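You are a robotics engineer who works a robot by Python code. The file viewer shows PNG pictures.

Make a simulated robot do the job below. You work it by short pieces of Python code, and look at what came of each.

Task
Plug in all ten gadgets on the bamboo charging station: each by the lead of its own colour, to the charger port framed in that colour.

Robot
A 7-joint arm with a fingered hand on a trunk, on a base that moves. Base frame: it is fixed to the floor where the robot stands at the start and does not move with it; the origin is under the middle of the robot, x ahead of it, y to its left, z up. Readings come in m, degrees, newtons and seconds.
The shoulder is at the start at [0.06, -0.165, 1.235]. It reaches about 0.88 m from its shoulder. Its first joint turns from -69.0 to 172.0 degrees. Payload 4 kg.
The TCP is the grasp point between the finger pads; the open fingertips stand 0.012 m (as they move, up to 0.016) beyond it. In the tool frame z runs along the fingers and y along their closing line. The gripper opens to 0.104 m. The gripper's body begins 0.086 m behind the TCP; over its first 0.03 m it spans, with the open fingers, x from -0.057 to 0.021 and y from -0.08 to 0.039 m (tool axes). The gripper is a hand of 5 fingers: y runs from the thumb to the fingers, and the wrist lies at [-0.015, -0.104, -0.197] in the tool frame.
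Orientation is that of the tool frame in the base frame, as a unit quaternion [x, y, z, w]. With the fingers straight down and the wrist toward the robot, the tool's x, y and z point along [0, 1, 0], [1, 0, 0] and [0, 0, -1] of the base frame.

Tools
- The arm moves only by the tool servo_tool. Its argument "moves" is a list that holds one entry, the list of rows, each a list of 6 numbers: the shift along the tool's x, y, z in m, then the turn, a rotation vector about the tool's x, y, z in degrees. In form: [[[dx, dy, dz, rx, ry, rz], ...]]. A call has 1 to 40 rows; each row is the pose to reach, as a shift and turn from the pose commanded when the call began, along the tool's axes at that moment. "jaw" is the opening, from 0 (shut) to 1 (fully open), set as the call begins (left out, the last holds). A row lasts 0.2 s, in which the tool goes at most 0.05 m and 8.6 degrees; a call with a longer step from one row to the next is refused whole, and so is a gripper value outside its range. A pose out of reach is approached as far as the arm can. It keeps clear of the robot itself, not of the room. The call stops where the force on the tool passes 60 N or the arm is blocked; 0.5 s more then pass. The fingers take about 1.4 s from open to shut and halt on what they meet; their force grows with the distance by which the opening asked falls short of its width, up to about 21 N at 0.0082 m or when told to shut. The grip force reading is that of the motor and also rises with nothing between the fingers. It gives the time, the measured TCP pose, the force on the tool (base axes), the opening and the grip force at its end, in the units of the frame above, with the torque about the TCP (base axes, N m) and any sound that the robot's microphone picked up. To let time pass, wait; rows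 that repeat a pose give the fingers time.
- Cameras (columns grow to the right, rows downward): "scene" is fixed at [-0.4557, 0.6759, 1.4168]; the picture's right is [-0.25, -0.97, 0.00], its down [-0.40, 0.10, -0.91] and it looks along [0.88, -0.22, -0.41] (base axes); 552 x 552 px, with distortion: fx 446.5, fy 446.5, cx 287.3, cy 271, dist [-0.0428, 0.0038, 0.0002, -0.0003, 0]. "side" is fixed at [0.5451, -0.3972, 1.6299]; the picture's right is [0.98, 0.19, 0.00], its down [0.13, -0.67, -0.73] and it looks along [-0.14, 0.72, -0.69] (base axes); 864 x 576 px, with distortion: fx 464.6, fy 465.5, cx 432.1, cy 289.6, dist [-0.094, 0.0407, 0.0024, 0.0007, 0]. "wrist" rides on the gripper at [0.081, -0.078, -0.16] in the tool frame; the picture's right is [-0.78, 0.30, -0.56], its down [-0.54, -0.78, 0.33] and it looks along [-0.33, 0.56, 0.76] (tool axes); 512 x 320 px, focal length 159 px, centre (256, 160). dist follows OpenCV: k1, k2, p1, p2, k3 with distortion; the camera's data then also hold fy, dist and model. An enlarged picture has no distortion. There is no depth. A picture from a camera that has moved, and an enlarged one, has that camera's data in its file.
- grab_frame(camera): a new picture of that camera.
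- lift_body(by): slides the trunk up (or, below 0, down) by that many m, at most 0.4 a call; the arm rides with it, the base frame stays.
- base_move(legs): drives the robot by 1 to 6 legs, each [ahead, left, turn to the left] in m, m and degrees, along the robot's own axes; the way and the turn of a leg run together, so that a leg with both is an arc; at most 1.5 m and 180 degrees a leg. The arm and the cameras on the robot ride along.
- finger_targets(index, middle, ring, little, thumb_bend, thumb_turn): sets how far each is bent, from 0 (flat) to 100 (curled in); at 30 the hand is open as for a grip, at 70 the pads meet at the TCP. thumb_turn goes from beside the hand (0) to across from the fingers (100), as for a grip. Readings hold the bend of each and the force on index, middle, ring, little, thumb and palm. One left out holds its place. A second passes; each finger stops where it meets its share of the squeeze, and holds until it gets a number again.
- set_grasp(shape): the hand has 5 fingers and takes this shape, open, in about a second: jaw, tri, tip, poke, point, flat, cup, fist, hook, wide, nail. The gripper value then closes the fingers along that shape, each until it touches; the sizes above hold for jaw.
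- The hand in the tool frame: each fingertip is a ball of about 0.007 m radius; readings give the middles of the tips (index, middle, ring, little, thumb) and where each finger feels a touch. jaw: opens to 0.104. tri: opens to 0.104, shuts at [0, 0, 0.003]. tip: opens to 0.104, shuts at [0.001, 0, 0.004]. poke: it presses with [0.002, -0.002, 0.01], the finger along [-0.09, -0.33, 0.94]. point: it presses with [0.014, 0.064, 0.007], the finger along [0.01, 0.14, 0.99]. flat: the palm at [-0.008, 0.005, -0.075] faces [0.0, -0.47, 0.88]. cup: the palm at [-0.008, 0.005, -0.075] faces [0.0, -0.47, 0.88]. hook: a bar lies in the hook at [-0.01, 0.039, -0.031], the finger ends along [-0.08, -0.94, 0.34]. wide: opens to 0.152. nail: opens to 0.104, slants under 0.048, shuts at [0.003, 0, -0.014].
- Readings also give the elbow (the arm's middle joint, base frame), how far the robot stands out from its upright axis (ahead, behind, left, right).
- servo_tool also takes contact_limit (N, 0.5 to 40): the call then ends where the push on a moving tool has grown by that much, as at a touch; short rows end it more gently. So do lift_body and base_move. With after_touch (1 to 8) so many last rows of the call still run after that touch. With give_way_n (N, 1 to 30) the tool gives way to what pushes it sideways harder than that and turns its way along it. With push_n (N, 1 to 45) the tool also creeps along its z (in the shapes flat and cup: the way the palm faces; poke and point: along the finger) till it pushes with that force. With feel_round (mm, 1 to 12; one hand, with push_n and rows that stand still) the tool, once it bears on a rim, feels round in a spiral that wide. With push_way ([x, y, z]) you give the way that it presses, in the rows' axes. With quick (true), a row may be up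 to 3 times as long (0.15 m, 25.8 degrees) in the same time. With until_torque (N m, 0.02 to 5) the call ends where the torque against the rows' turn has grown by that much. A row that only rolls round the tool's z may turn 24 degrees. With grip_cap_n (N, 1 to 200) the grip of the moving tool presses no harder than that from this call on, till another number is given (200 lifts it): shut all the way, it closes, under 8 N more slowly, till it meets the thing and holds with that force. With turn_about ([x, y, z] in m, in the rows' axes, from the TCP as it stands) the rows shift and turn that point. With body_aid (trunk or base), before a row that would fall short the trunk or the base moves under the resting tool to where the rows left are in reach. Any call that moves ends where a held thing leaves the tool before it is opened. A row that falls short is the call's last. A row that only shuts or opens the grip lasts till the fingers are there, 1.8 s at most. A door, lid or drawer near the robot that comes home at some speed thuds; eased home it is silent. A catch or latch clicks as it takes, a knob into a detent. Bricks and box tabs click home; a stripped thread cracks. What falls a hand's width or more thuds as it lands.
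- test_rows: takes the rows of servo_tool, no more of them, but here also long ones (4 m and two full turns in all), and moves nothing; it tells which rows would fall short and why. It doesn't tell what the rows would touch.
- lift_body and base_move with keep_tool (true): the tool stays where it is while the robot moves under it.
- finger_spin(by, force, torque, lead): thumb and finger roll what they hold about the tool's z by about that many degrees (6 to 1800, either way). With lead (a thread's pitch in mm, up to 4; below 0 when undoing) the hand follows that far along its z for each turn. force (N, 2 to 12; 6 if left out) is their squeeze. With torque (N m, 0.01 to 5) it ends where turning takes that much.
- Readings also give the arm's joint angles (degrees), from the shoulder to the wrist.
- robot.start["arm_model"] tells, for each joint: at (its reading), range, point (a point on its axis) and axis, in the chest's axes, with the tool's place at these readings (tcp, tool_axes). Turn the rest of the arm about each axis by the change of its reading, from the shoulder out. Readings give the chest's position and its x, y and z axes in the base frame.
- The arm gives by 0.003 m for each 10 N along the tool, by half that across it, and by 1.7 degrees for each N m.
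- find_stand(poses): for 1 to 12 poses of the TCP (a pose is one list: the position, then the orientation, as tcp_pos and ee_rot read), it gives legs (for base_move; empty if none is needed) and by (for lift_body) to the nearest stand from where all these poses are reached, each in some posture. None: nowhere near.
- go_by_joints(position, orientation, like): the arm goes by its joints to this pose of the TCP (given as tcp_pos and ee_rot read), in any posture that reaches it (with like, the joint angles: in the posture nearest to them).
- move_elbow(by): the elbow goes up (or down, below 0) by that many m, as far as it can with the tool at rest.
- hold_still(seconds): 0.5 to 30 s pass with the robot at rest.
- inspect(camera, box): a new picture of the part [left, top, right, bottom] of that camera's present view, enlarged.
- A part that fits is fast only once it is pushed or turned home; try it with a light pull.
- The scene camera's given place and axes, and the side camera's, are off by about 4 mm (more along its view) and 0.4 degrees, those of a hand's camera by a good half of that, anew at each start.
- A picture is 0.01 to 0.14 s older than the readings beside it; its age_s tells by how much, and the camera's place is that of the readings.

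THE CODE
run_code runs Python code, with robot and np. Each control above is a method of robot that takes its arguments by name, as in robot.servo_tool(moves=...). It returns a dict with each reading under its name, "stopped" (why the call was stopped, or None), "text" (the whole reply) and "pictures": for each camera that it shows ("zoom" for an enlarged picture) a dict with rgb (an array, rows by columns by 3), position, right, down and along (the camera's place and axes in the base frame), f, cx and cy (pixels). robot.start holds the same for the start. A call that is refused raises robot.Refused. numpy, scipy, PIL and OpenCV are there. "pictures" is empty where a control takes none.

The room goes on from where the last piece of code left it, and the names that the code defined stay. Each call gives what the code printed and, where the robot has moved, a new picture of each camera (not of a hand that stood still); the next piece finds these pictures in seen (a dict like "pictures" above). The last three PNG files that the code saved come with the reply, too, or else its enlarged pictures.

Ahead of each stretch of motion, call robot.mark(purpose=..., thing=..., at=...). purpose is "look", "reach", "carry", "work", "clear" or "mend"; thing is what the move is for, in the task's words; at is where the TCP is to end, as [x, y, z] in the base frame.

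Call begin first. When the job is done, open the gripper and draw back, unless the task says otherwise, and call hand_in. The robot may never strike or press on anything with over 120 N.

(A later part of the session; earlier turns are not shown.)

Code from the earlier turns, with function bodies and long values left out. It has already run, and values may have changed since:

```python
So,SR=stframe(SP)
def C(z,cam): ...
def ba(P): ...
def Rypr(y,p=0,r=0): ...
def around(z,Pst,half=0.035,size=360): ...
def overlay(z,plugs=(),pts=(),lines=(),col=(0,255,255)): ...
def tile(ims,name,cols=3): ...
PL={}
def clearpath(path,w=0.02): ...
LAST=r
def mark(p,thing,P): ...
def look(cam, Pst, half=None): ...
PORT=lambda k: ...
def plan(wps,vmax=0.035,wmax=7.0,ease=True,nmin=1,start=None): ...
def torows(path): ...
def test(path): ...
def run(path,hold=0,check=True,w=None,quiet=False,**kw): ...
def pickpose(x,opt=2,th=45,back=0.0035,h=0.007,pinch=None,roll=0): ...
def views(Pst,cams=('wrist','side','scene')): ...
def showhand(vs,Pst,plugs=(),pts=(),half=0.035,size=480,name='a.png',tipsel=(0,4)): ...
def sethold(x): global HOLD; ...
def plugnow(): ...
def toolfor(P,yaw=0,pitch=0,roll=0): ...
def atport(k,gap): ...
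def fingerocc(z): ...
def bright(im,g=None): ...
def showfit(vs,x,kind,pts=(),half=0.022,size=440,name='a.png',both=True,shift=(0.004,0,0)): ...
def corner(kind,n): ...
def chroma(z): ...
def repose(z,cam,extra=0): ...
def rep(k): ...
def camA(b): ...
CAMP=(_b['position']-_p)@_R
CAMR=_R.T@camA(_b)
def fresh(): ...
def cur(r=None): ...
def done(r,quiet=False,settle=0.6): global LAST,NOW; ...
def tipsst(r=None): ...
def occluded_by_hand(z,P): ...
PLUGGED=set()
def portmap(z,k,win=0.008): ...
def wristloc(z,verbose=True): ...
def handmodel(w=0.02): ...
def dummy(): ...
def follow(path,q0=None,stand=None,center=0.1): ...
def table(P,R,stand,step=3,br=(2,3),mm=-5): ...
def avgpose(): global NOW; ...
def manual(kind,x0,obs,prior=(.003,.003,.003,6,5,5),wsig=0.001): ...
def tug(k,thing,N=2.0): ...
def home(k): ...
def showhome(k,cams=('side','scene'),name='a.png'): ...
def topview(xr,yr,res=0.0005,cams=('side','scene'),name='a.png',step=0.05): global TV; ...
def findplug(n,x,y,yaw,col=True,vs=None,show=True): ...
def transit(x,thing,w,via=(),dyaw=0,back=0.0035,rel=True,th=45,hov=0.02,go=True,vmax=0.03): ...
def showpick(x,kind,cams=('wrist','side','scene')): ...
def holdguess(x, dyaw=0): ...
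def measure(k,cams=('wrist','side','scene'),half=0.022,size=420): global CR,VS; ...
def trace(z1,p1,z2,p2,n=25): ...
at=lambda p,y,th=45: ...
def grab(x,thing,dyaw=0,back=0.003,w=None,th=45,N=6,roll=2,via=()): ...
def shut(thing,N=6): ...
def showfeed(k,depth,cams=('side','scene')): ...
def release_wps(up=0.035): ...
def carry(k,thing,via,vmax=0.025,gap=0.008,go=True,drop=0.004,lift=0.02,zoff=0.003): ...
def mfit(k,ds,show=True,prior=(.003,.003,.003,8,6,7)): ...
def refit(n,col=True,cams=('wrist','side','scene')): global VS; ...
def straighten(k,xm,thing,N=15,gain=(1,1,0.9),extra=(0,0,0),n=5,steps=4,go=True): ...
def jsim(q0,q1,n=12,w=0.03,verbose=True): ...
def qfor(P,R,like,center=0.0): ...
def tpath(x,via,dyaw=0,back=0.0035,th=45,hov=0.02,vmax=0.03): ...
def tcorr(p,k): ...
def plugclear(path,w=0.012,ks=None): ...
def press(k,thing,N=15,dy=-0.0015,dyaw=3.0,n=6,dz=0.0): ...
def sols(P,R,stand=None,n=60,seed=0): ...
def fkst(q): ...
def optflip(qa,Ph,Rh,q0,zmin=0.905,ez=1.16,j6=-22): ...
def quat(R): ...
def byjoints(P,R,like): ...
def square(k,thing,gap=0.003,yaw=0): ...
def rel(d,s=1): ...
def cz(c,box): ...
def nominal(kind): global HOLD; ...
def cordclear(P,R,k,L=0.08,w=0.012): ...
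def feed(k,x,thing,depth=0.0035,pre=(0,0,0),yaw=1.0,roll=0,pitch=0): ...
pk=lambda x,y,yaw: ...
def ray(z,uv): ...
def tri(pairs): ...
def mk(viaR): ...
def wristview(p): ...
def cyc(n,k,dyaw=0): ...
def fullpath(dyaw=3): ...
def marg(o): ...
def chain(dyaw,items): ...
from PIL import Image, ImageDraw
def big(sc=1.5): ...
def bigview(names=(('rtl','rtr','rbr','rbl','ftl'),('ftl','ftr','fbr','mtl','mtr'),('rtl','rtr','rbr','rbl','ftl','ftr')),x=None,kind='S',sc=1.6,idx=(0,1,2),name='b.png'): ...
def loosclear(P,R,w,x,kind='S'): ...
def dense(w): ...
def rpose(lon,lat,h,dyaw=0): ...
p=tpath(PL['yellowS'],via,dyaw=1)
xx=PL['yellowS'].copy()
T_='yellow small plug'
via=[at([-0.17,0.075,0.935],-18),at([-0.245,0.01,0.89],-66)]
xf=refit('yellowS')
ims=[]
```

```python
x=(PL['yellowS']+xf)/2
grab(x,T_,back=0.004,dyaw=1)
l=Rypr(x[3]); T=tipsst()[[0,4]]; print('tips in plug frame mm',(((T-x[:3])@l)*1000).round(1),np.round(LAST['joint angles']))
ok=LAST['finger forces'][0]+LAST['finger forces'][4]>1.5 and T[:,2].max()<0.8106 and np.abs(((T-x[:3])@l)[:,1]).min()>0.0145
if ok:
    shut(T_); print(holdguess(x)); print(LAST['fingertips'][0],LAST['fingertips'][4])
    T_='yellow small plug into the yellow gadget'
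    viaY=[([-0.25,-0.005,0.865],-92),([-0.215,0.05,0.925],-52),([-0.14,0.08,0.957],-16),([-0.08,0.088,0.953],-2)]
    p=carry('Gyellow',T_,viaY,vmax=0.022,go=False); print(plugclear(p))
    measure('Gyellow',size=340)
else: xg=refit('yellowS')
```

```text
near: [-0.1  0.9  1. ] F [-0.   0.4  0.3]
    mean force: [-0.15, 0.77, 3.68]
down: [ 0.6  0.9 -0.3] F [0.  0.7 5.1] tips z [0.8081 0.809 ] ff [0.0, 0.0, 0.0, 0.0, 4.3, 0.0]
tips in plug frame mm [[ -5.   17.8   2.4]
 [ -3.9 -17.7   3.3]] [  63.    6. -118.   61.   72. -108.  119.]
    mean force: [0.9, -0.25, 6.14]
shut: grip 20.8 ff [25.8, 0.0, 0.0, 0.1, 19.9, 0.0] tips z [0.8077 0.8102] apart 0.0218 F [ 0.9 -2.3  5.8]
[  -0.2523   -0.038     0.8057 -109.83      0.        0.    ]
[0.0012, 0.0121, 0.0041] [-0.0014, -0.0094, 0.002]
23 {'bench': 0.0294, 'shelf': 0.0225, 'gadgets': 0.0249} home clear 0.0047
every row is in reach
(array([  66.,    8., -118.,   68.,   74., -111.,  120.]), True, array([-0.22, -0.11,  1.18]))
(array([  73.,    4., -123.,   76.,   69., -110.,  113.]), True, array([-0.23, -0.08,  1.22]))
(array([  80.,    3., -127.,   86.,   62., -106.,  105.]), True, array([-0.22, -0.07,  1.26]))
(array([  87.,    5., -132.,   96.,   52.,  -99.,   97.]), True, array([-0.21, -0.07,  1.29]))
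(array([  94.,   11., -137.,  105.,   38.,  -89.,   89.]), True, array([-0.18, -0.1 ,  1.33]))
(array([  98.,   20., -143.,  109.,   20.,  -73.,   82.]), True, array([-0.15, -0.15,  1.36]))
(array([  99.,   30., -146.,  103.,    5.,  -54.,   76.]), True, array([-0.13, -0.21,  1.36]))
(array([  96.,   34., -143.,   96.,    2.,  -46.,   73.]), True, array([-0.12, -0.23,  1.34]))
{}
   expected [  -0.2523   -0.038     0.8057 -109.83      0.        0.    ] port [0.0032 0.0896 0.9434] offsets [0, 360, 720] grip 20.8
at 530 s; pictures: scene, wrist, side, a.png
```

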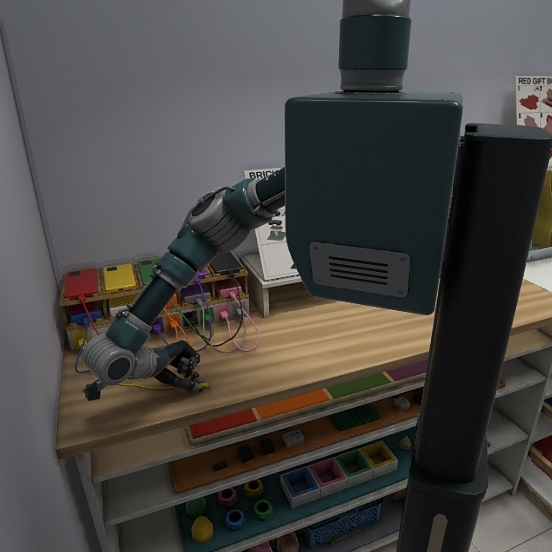

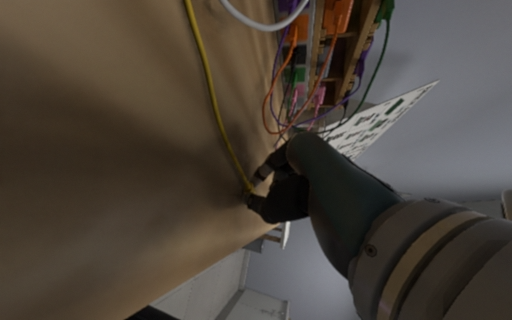

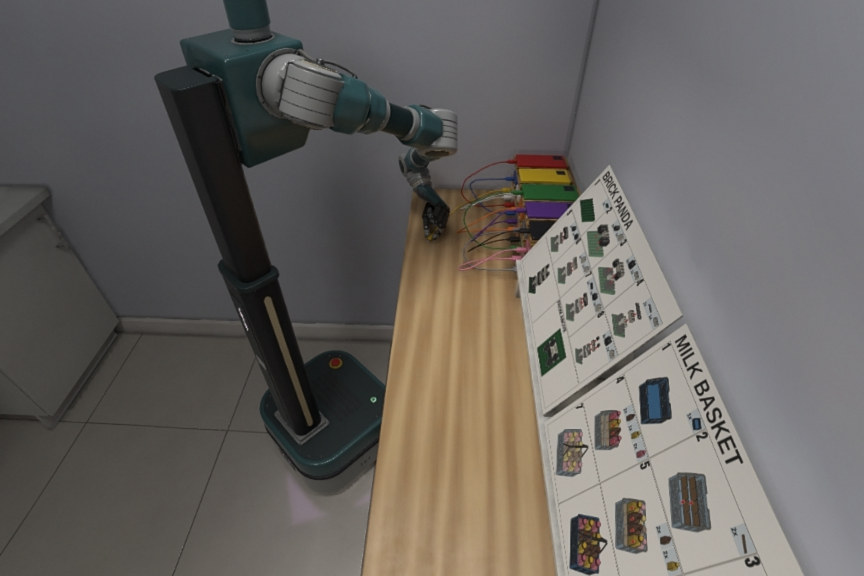

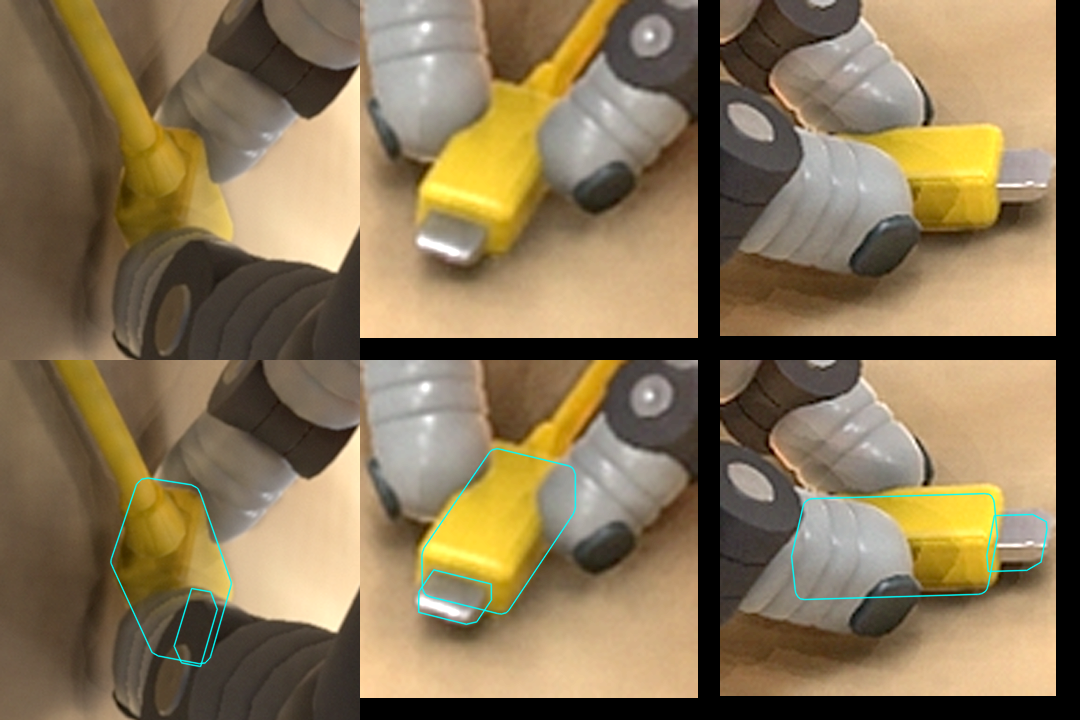

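```python
carry('Gyellow',T_,viaY,vmax=0.019)
print(LAST['finger forces'],LAST['fingertips'][0],LAST['fingertips'][4])
measure('Gyellow'); bigview(sc=1.5)
```

```text
24 {'bench': 0.0264, 'shelf': 0.0225, 'gadgets': 0.0249} home clear 0.0047
t 536.3 | P [-0.033   0.0882  0.9495] (settled [-0.3  0.6  1. ] ) F [ 0.1  0.2 -0.2] w 0.007 grip 9.0 q [  83   44 -122   97    3  -47   53] elb [-0.12 -0.28  1.28]
    off mm [-1.3  0.2 -2.2] deg [-0.1  0.1  0. ]
[9.8, 0.1, 0.0, 0.1, 9.8, 0.1] [0.0015, 0.0116, 0.0034] [0.0008, -0.0111, 0.0029]
   expected [-0.0253  0.0895  0.9437  0.0636  0.0826 -0.1923] port [0.0032 0.0896 0.9434] offsets [0, 413, 826] grip 9.0
0 rtl (222, 89); 0 rtr (192, 188); 0 rbr (126, 176); 0 rbl (158, 79); 0 ftl (260, 197); 
1 ftl (284, 154); 1 ftr (294, 208); 1 fbr (286, 268); 1 mtl (352, 191); 1 mtr (358, 223); 
2 rtl (155, 253); 2 rtr (269, 234); 2 rbr (280, 294); 2 rbl (166, 313); 2 ftl (142, 159); 2 ftr (254, 140);
at 536 s; pictures: scene, wrist, side, a.png, b.png
```

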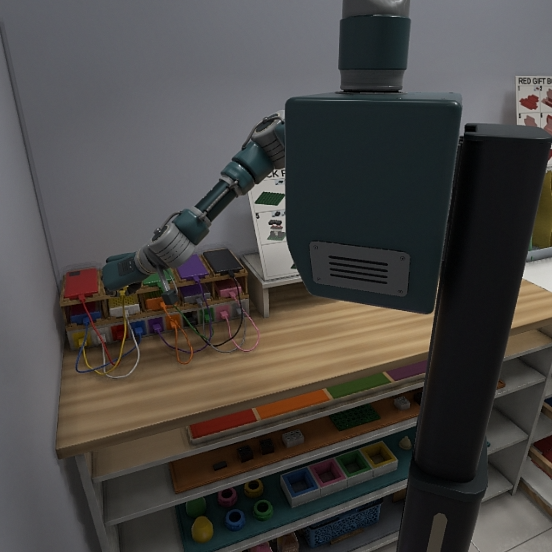

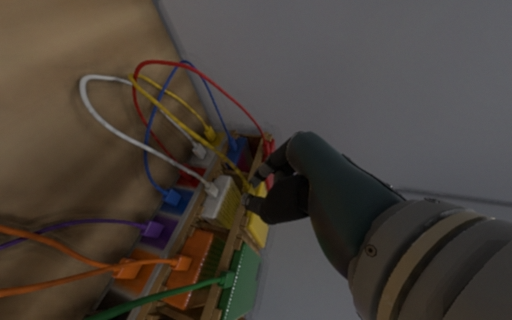

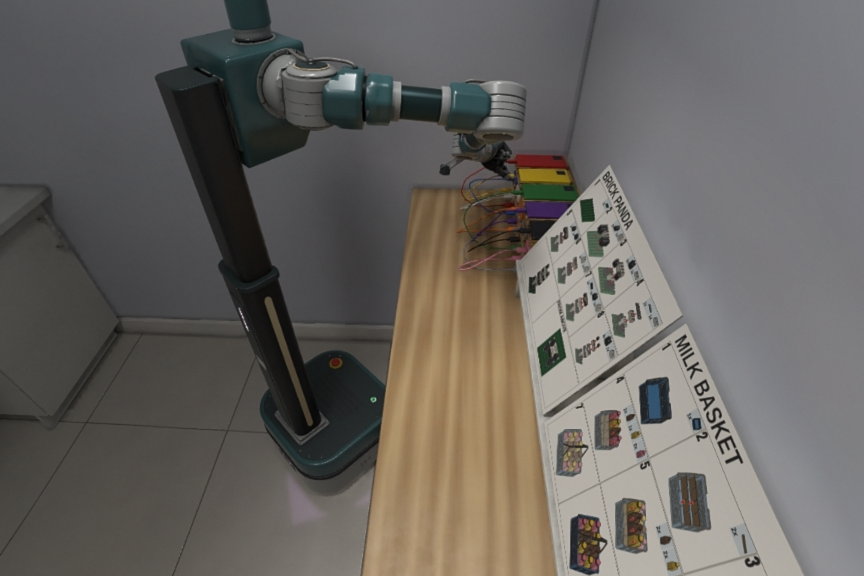

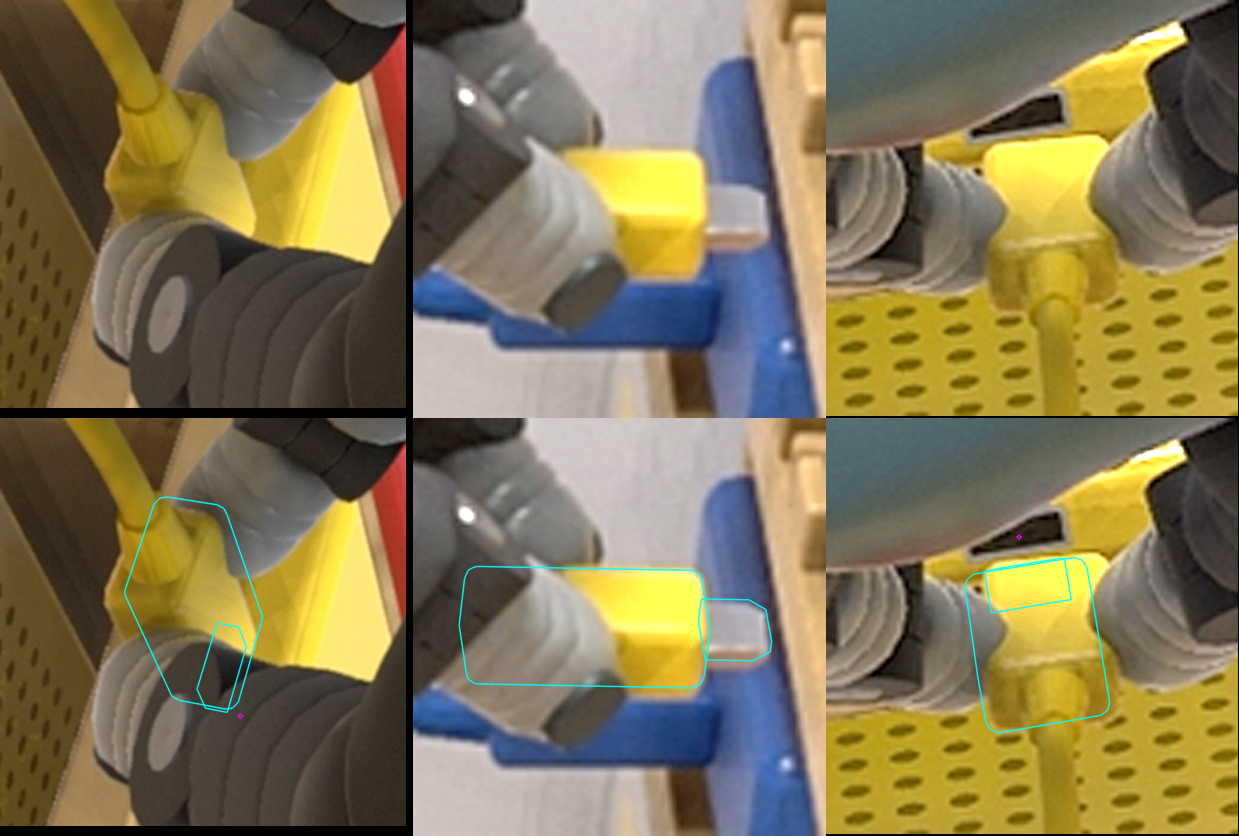

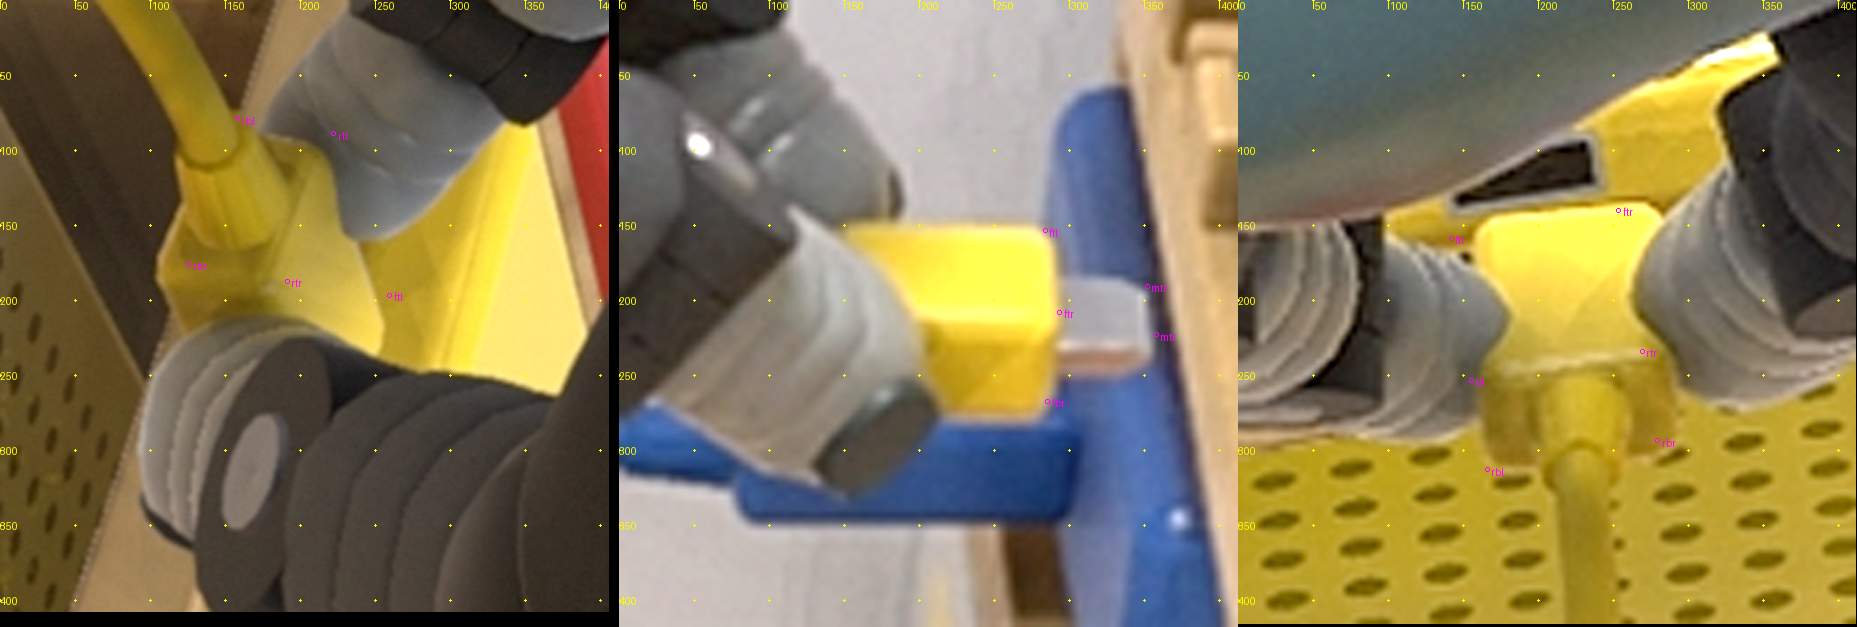

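```python
xm=mfit('Gyellow',[dict(rtl=(213,101),rtr=(175,195),rbr=(109,183),ftl=(253,214)),dict(ftl=(283,156),ftr=(289,214),fbr=(283,275),mtl=(349,192),mtr=(353,229)),dict(rtl=(165,248),rtr=(283,238),rbr=(287,297),rbl=(169,306),ftl=(163,148),ftr=(277,139))],prior=(.003,.003,.003,10,6,10))
```

```text
res [ 0.2 -0.2 -0.4  0.3  0.3 -0.8  0.2  0.7  0.1 -0.2 -0.5  0.8 -0.8 -0.6  0.8  0.4  0.4  0.   0.6 -0.1 -0.5 -0.2 -0.1 -0.   1.1  0.6 -0.4  0.1 -0.8 -0.3] wrist shift [-0.  -0.4 -1. ]
   fit [-0.0258  0.0881  0.9441 -2.2341 -0.9161  3.9512] tip vs port [-9.7 -2.3  1.1]
at 536 s; pictures: a.png
```

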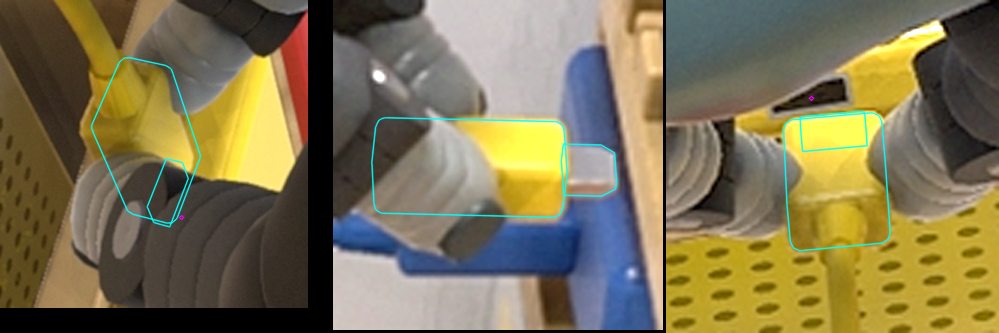

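```python
feed('Gyellow',xm,T_,depth=0.0033,yaw=0,roll=1,pre=(0,-0.0002,0.0001))
measure('Gyellow'); bigview(sc=1.5)
```

```text
feed: F [-2.   0.9 -0.2] [0.0015, 0.0116, 0.0034] [-0.001, -0.0103, 0.0034]
   tip vs port mm [ 1.9 -1.  -0.4] (home at 6.8) ypr [-0.   0.4  1.3] ff 13.2 12.7 tq [-0.01 -0.01  0.03]
   expected [-0.0142  0.0887  0.9431 -0.0407  0.3693  1.2979] port [0.0032 0.0896 0.9434] offsets [0, 418, 836] grip 18.6
0 rtl (226, 88); 0 rtr (187, 184); 0 rbr (123, 169); 0 rbl (164, 75); 0 ftl (265, 204); 
1 ftl (286, 157); 1 ftr (295, 213); 1 fbr (286, 272); 1 mtl (353, 194); 1 mtr (359, 228); 
2 rtl (155, 246); 2 rtr (268, 230); 2 rbr (277, 289); 2 rbl (164, 306); 2 ftl (142, 154); 2 ftr (253, 138);
at 538 s; pictures: scene, wrist, side, a.png, b.png
```

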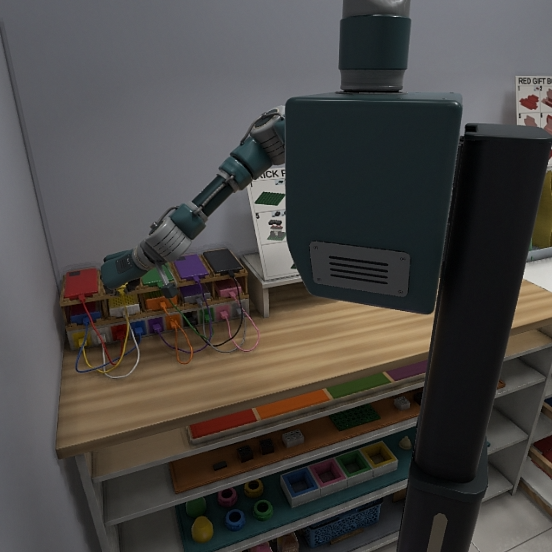

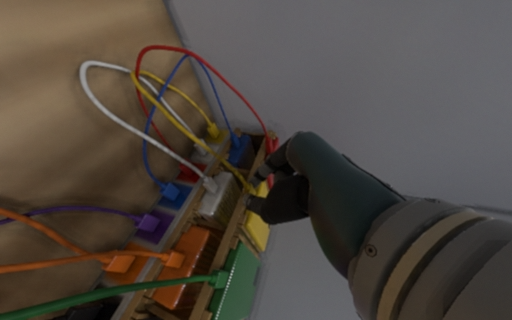

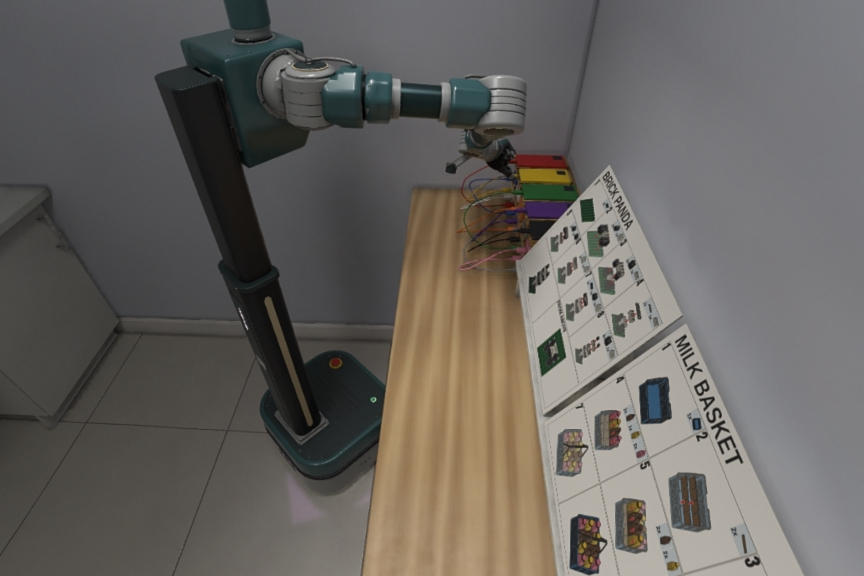

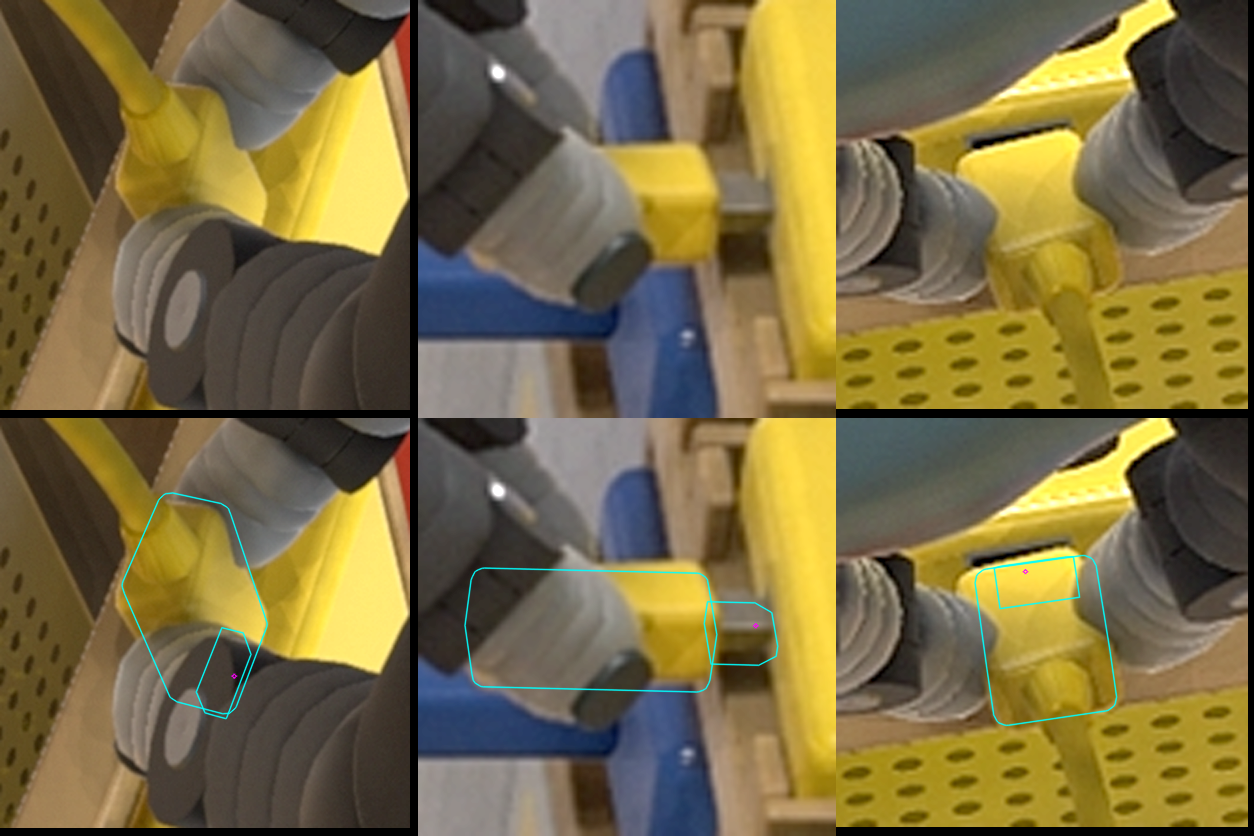

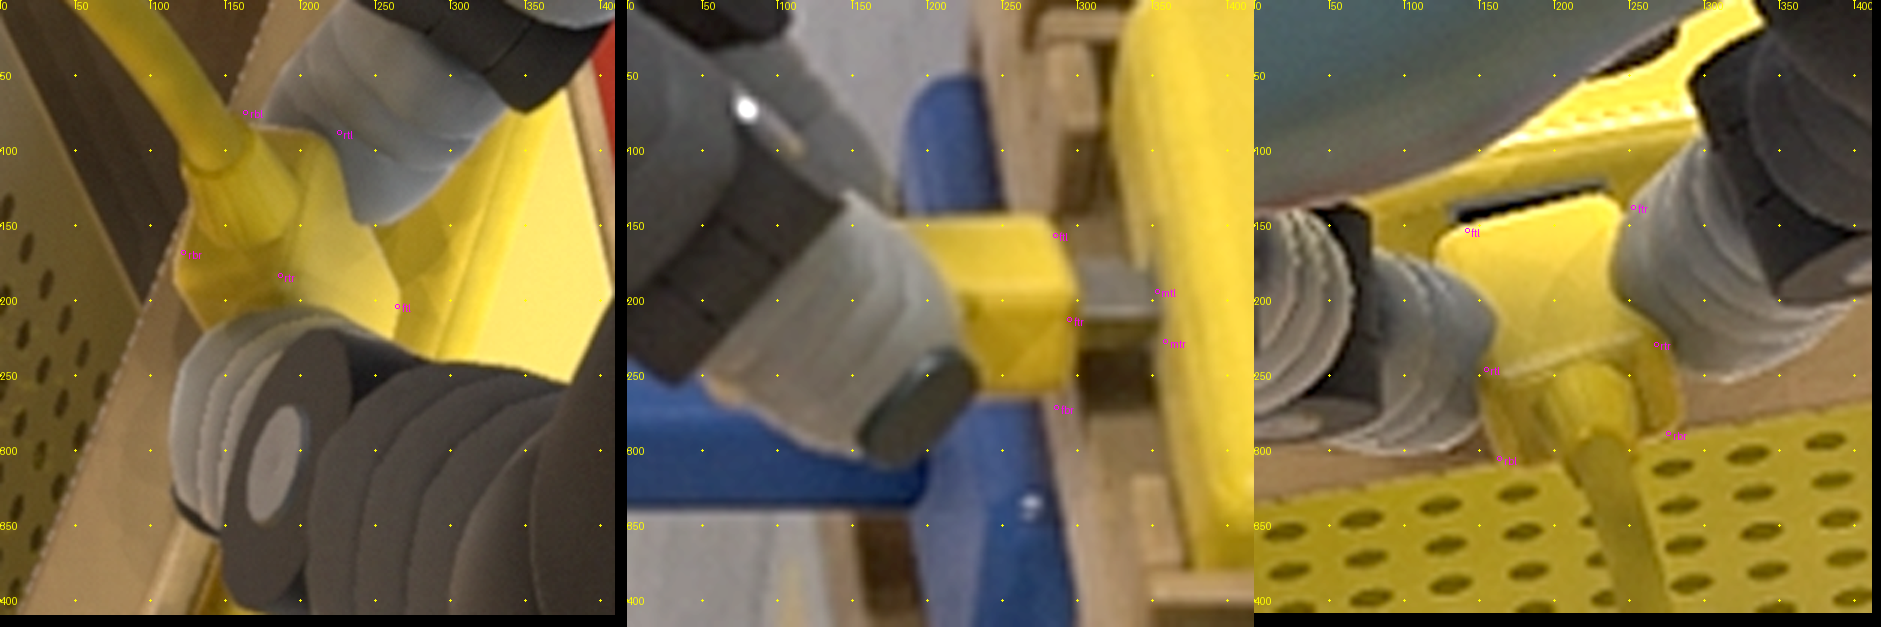

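```python
xq=mfit('Gyellow',[dict(rtl=(213,93),rtr=(187,190),rbr=(120,184),ftl=(264,193)),dict(ftl=(279,148),ftr=(295,195),fbr=(291,257)),dict(rtl=(155,253),rtr=(270,222),rbr=(282,280),rbl=(167,308),ftl=(125,160),ftr=(236,133))],prior=(.003,.003,.003,10,6,10))
print(LAST['torque'],np.round(LAST['joint angles']))
```

```text
res [ 0.7 -0.7 -0.3  0.8  0.1 -0.4 -0.3  0.1 -0.3 -0.   0.6  0.3 -0.4  0.1  0.4 -0.6 -1.1  0.5 -0.3  0.4  1.3  0.4  0.2 -0.5 -0.6 -0.5] wrist shift [ 0.2 -0.7 -0.6]
   fit [-0.0144  0.0892  0.9434  4.1298 -0.6188 -3.734 ] tip vs port [1.7 1.  0.2]
[-0.01, -0.01, 0.03] [  86.   43. -124.   94.    8.  -41.   48.]
at 538 s; pictures: a.png
```

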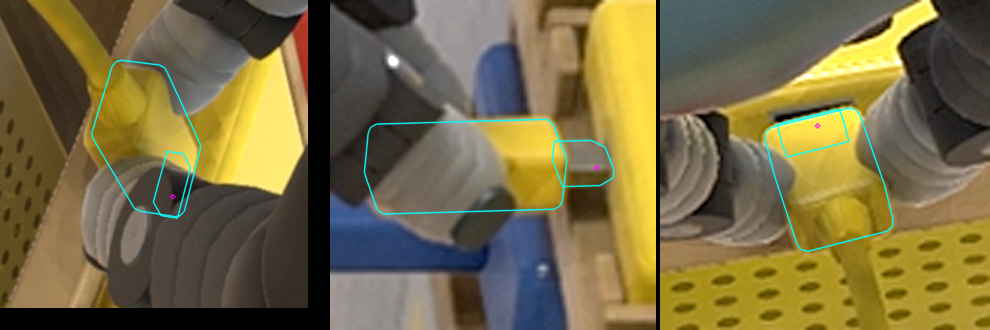

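```python
if straighten('Gyellow',xq,T_,N=15,gain=(.4,.5,.45),extra=(0,-0.0007,0.0002),n=7,steps=3):
    tug('Gyellow',T_); PLUGGED.add('Gyellow')
showhome('Gyellow')
```

```text
clear {'shelf': 0.0112, 'gadgets': 0.014} shift [-0.  -0.1  0.3] every row is in reach
    mean force: [-10.93, -1.63, 1.51] / heard: snap
   press: F [-14.5  -1.    1.2]
   tip vs port mm [ 9.   0.9 -0. ] (home at 6.8) ypr [-1.2  1.1  2.9] ff 23.1 24.1 tq [-0.02  0.06  0.  ]
    mean force: [-1.87, 1.14, 0.29]
   tug: F [ 5.1  1.6 -0.7]
   tip vs port mm [ 5.7 -1.7 -1.2] (home at 6.8) ypr [-2.   0.6  3. ] ff 20.6 19.4 tq [-0.01  0.01 -0.01]
at 542 s; pictures: scene, wrist, side, a.png
```

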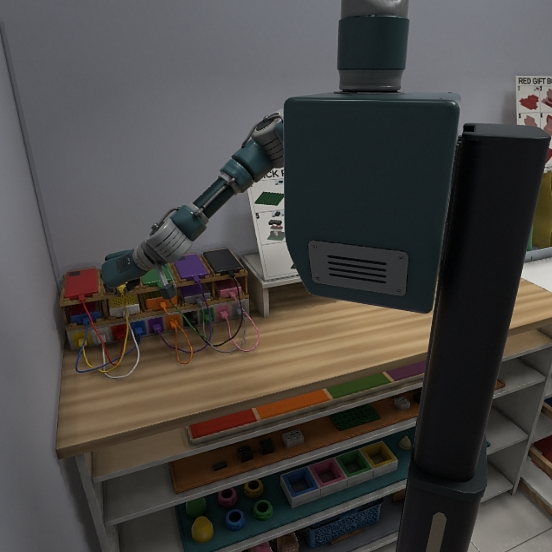

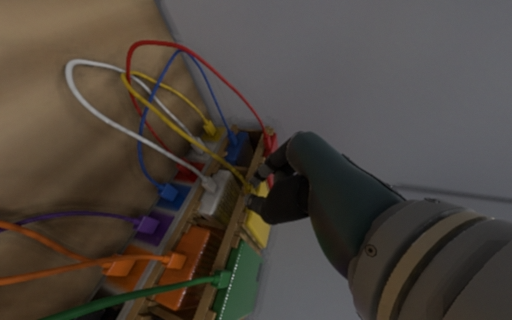

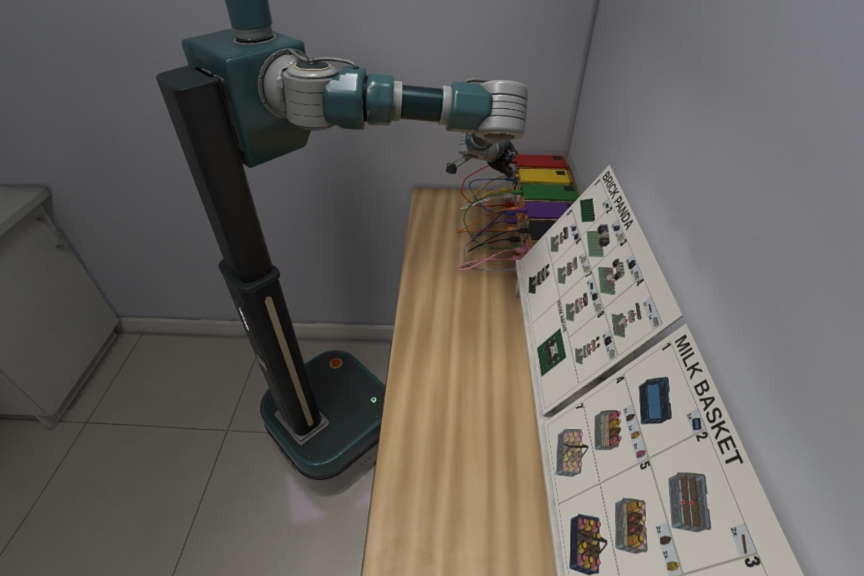

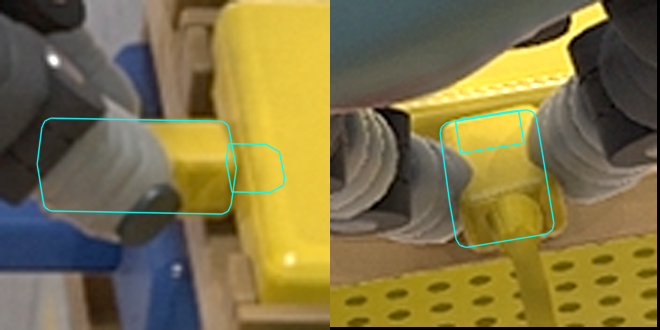

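```python
P,R=cur()
wps=release_wps()+[(np.array([-0.15,0.055,1.11]),R)]
path=[cur()]*2+plan(wps,vmax=0.028,wmax=7); print(len(path),test(path),clearpath(path[3:],0.104),plugclear(path[3:],0.104))
mark('clear','yellow small plug',wps[-1][0]); run(path,w=0.104); avgpose()
print(len(PLUGGED))
ims=[]
for c,sz in (('scene',1100),):
    z=look(c,np.array([0,0,0.88])); 
cz_=robot.inspect(camera='scene',box=[50,235,270,390])['pictures']['zoom']['rgb']; Image.fromarray(bright(cz_)).save('a.png')
cz_=robot.inspect(camera='side',box=[440,140,600,290])['pictures']['zoom']['rgb']; Image.fromarray(bright(cz_)).save('b.png')
```

```text
12 every row is in reach {'bench': np.float64(0.1626), 'wall': np.float64(0.0924), 'riser': np.float64(0.2856), 'leg': np.float64(0.2916), 'station': np.float64(0.1004), 'shelf': np.float64(0.042), 'gadgets': np.float64(0.04), 'board': np.float64(0.2773)} {}
t 550.4 | P [-0.1526  0.0565  1.1116] (settled [2.1 1.8 0.6] ) F [ 0.5 -0.5  0.8] w 0.0957 grip 0.0 q [ 102   48 -117  130   26  -70   44] elb [-0.11 -0.31  1.37]
    off mm [-2.6  1.5  1.6] deg [0.1 0.  0.1]
20
at 552 s; pictures: scene, wrist, side, a.png, b.png
```

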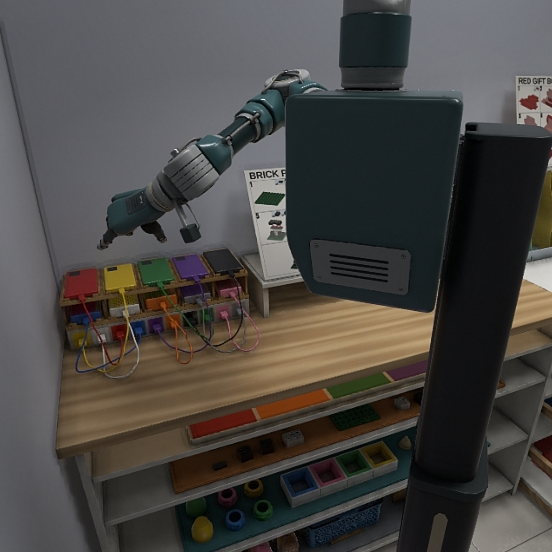

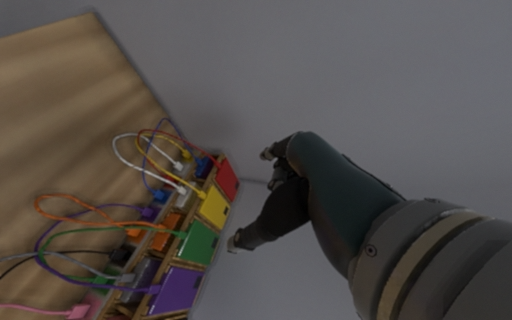

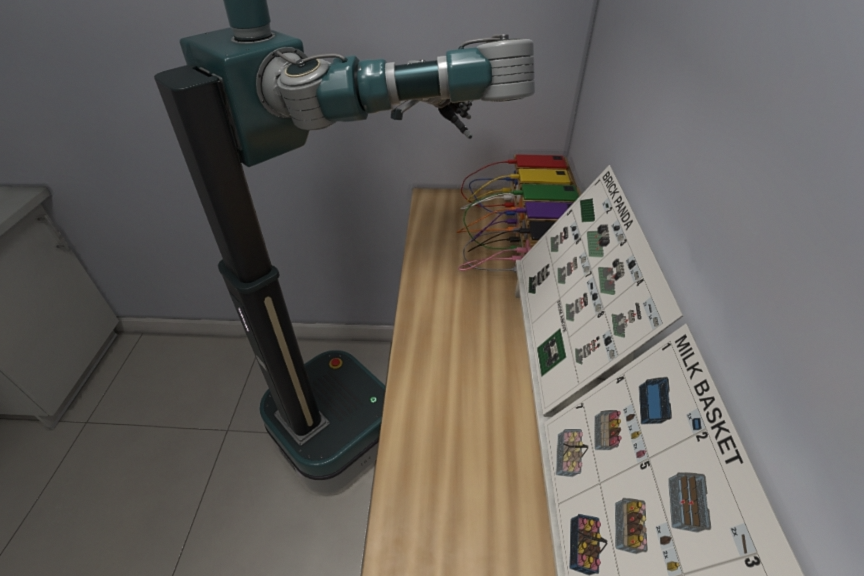

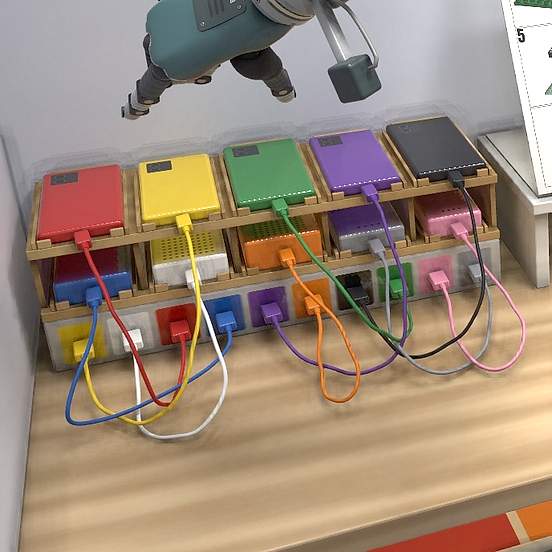

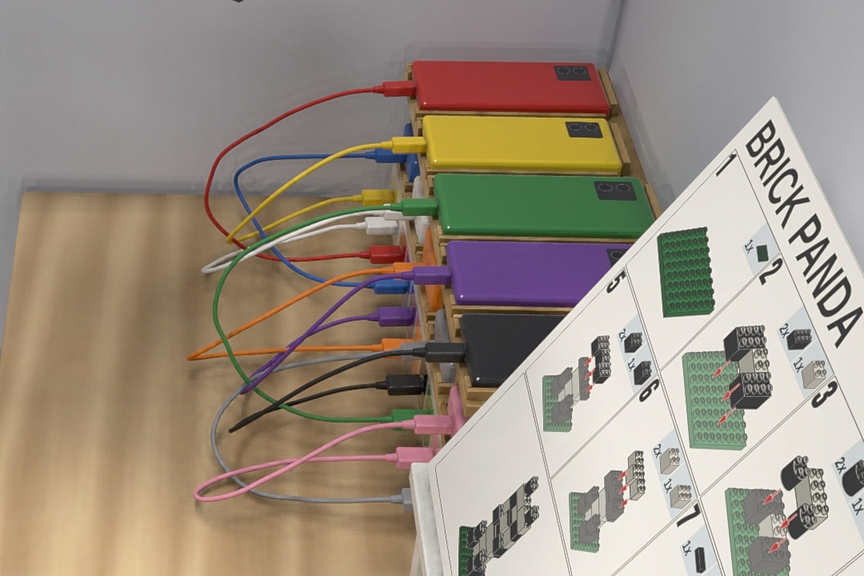

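```python
cols=['yellow','white','red','blue','purple','orange','black','green','pink','grey']
for nm,pre,kind in (('a.png','C','B'),('b.png','G','S')):
    ims=[]
    for half in (cols[:5],cols[5:]):
        for c in ('side','scene'):
            for col in half:
                k=pre+col; z=look(c,home(k)[:3]); a=around(z,home(k)[:3],0.024,280); a['rgb']=bright(a['rgb']); ims.append(overlay(a,[(kind,home(k))],[]))
    tile(ims,nm,5)
```

```text
at 558 s; pictures: a.png, b.png
```

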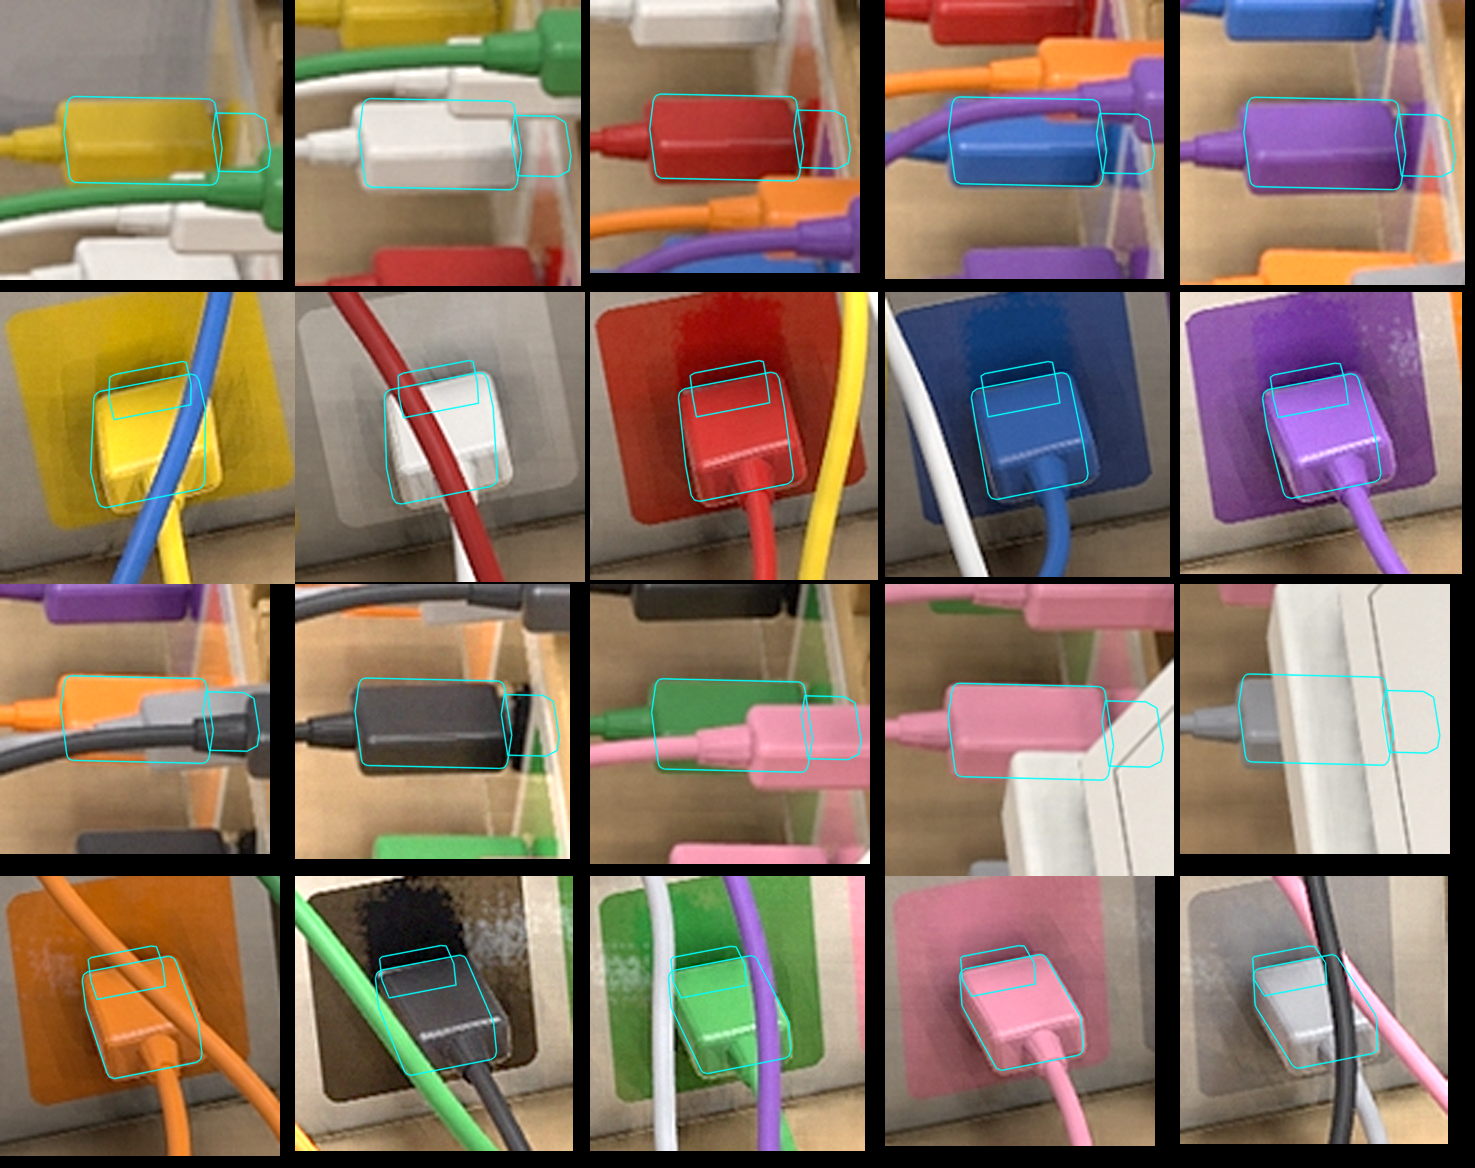

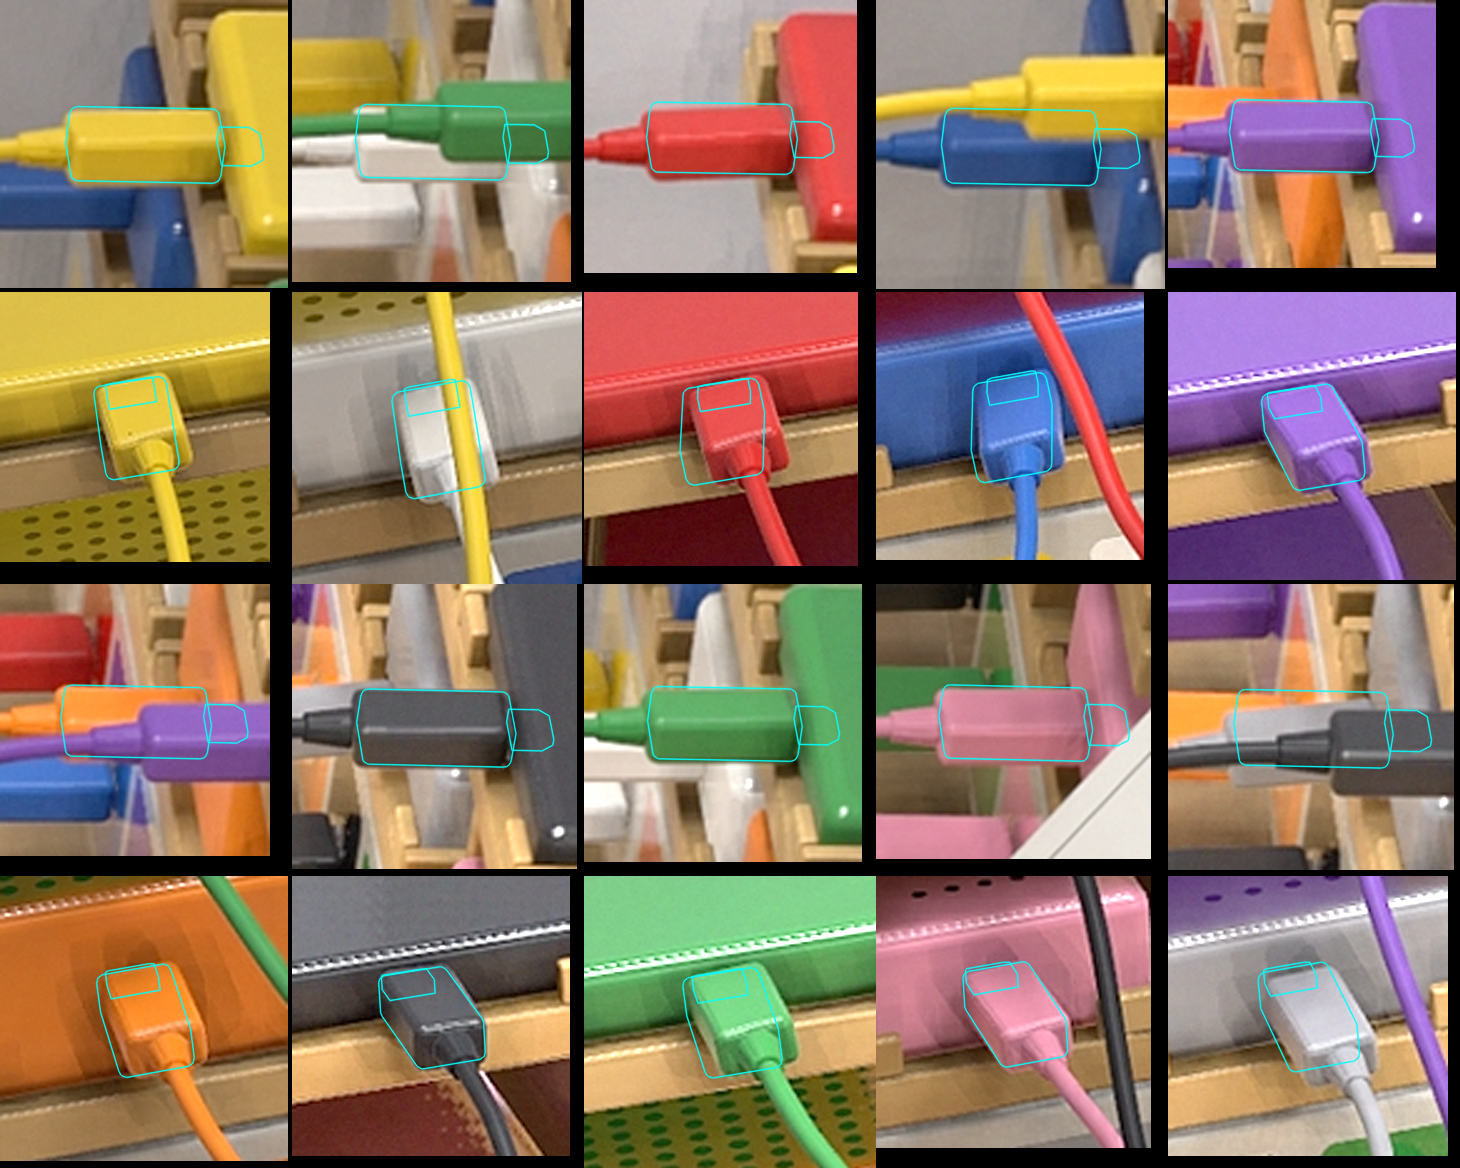

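```python
k='Ggrey'; x=home(k); VS=[]
for c in ('wrist','side','scene'):
    z=look(c,x[:3])
    if c=='wrist':
        P,R=cur(); A=SR@R@CAMR; z.update(position=ba(P+R@CAMP),right=A[:,0],down=A[:,1],along=A[:,2]); z=C(z,'wrist')
    VS.append(z)
CR=[around(z,x[:3]+(0.004,0,0),0.026,420) for z in VS]
bigview(names=(('rtl','rtr','rbr','rbl','ftl','ftr'),('ftl','ftr','fbr','rtl','rtr','rbr'),('rtl','rtr','rbr','rbl','ftl','ftr')),x=x,sc=1.5)
tile([bright(around(z,x[:3]+(0.01,0,0),0.06,600)['rgb']) for z in VS],'a.png',3); print(PORT(k))
```

```text
0 rtl (161, 157); 0 rtr (89, 272); 0 rbr (49, 251); 0 rbl (121, 138); 0 ftl (313, 172); 0 ftr (249, 280); 
1 ftl (276, 164); 1 ftr (285, 218); 1 fbr (278, 265); 1 rtl (80, 159); 1 rtr (88, 214); 1 rbr (81, 260); 
2 rtl (193, 253); 2 rtr (285, 236); 2 rbr (290, 287); 2 rbl (198, 304); 2 ftl (152, 169); 2 ftr (243, 153); 
[ 0.0037 -0.0899  0.8817]
at 561 s; pictures: b.png, a.png
```

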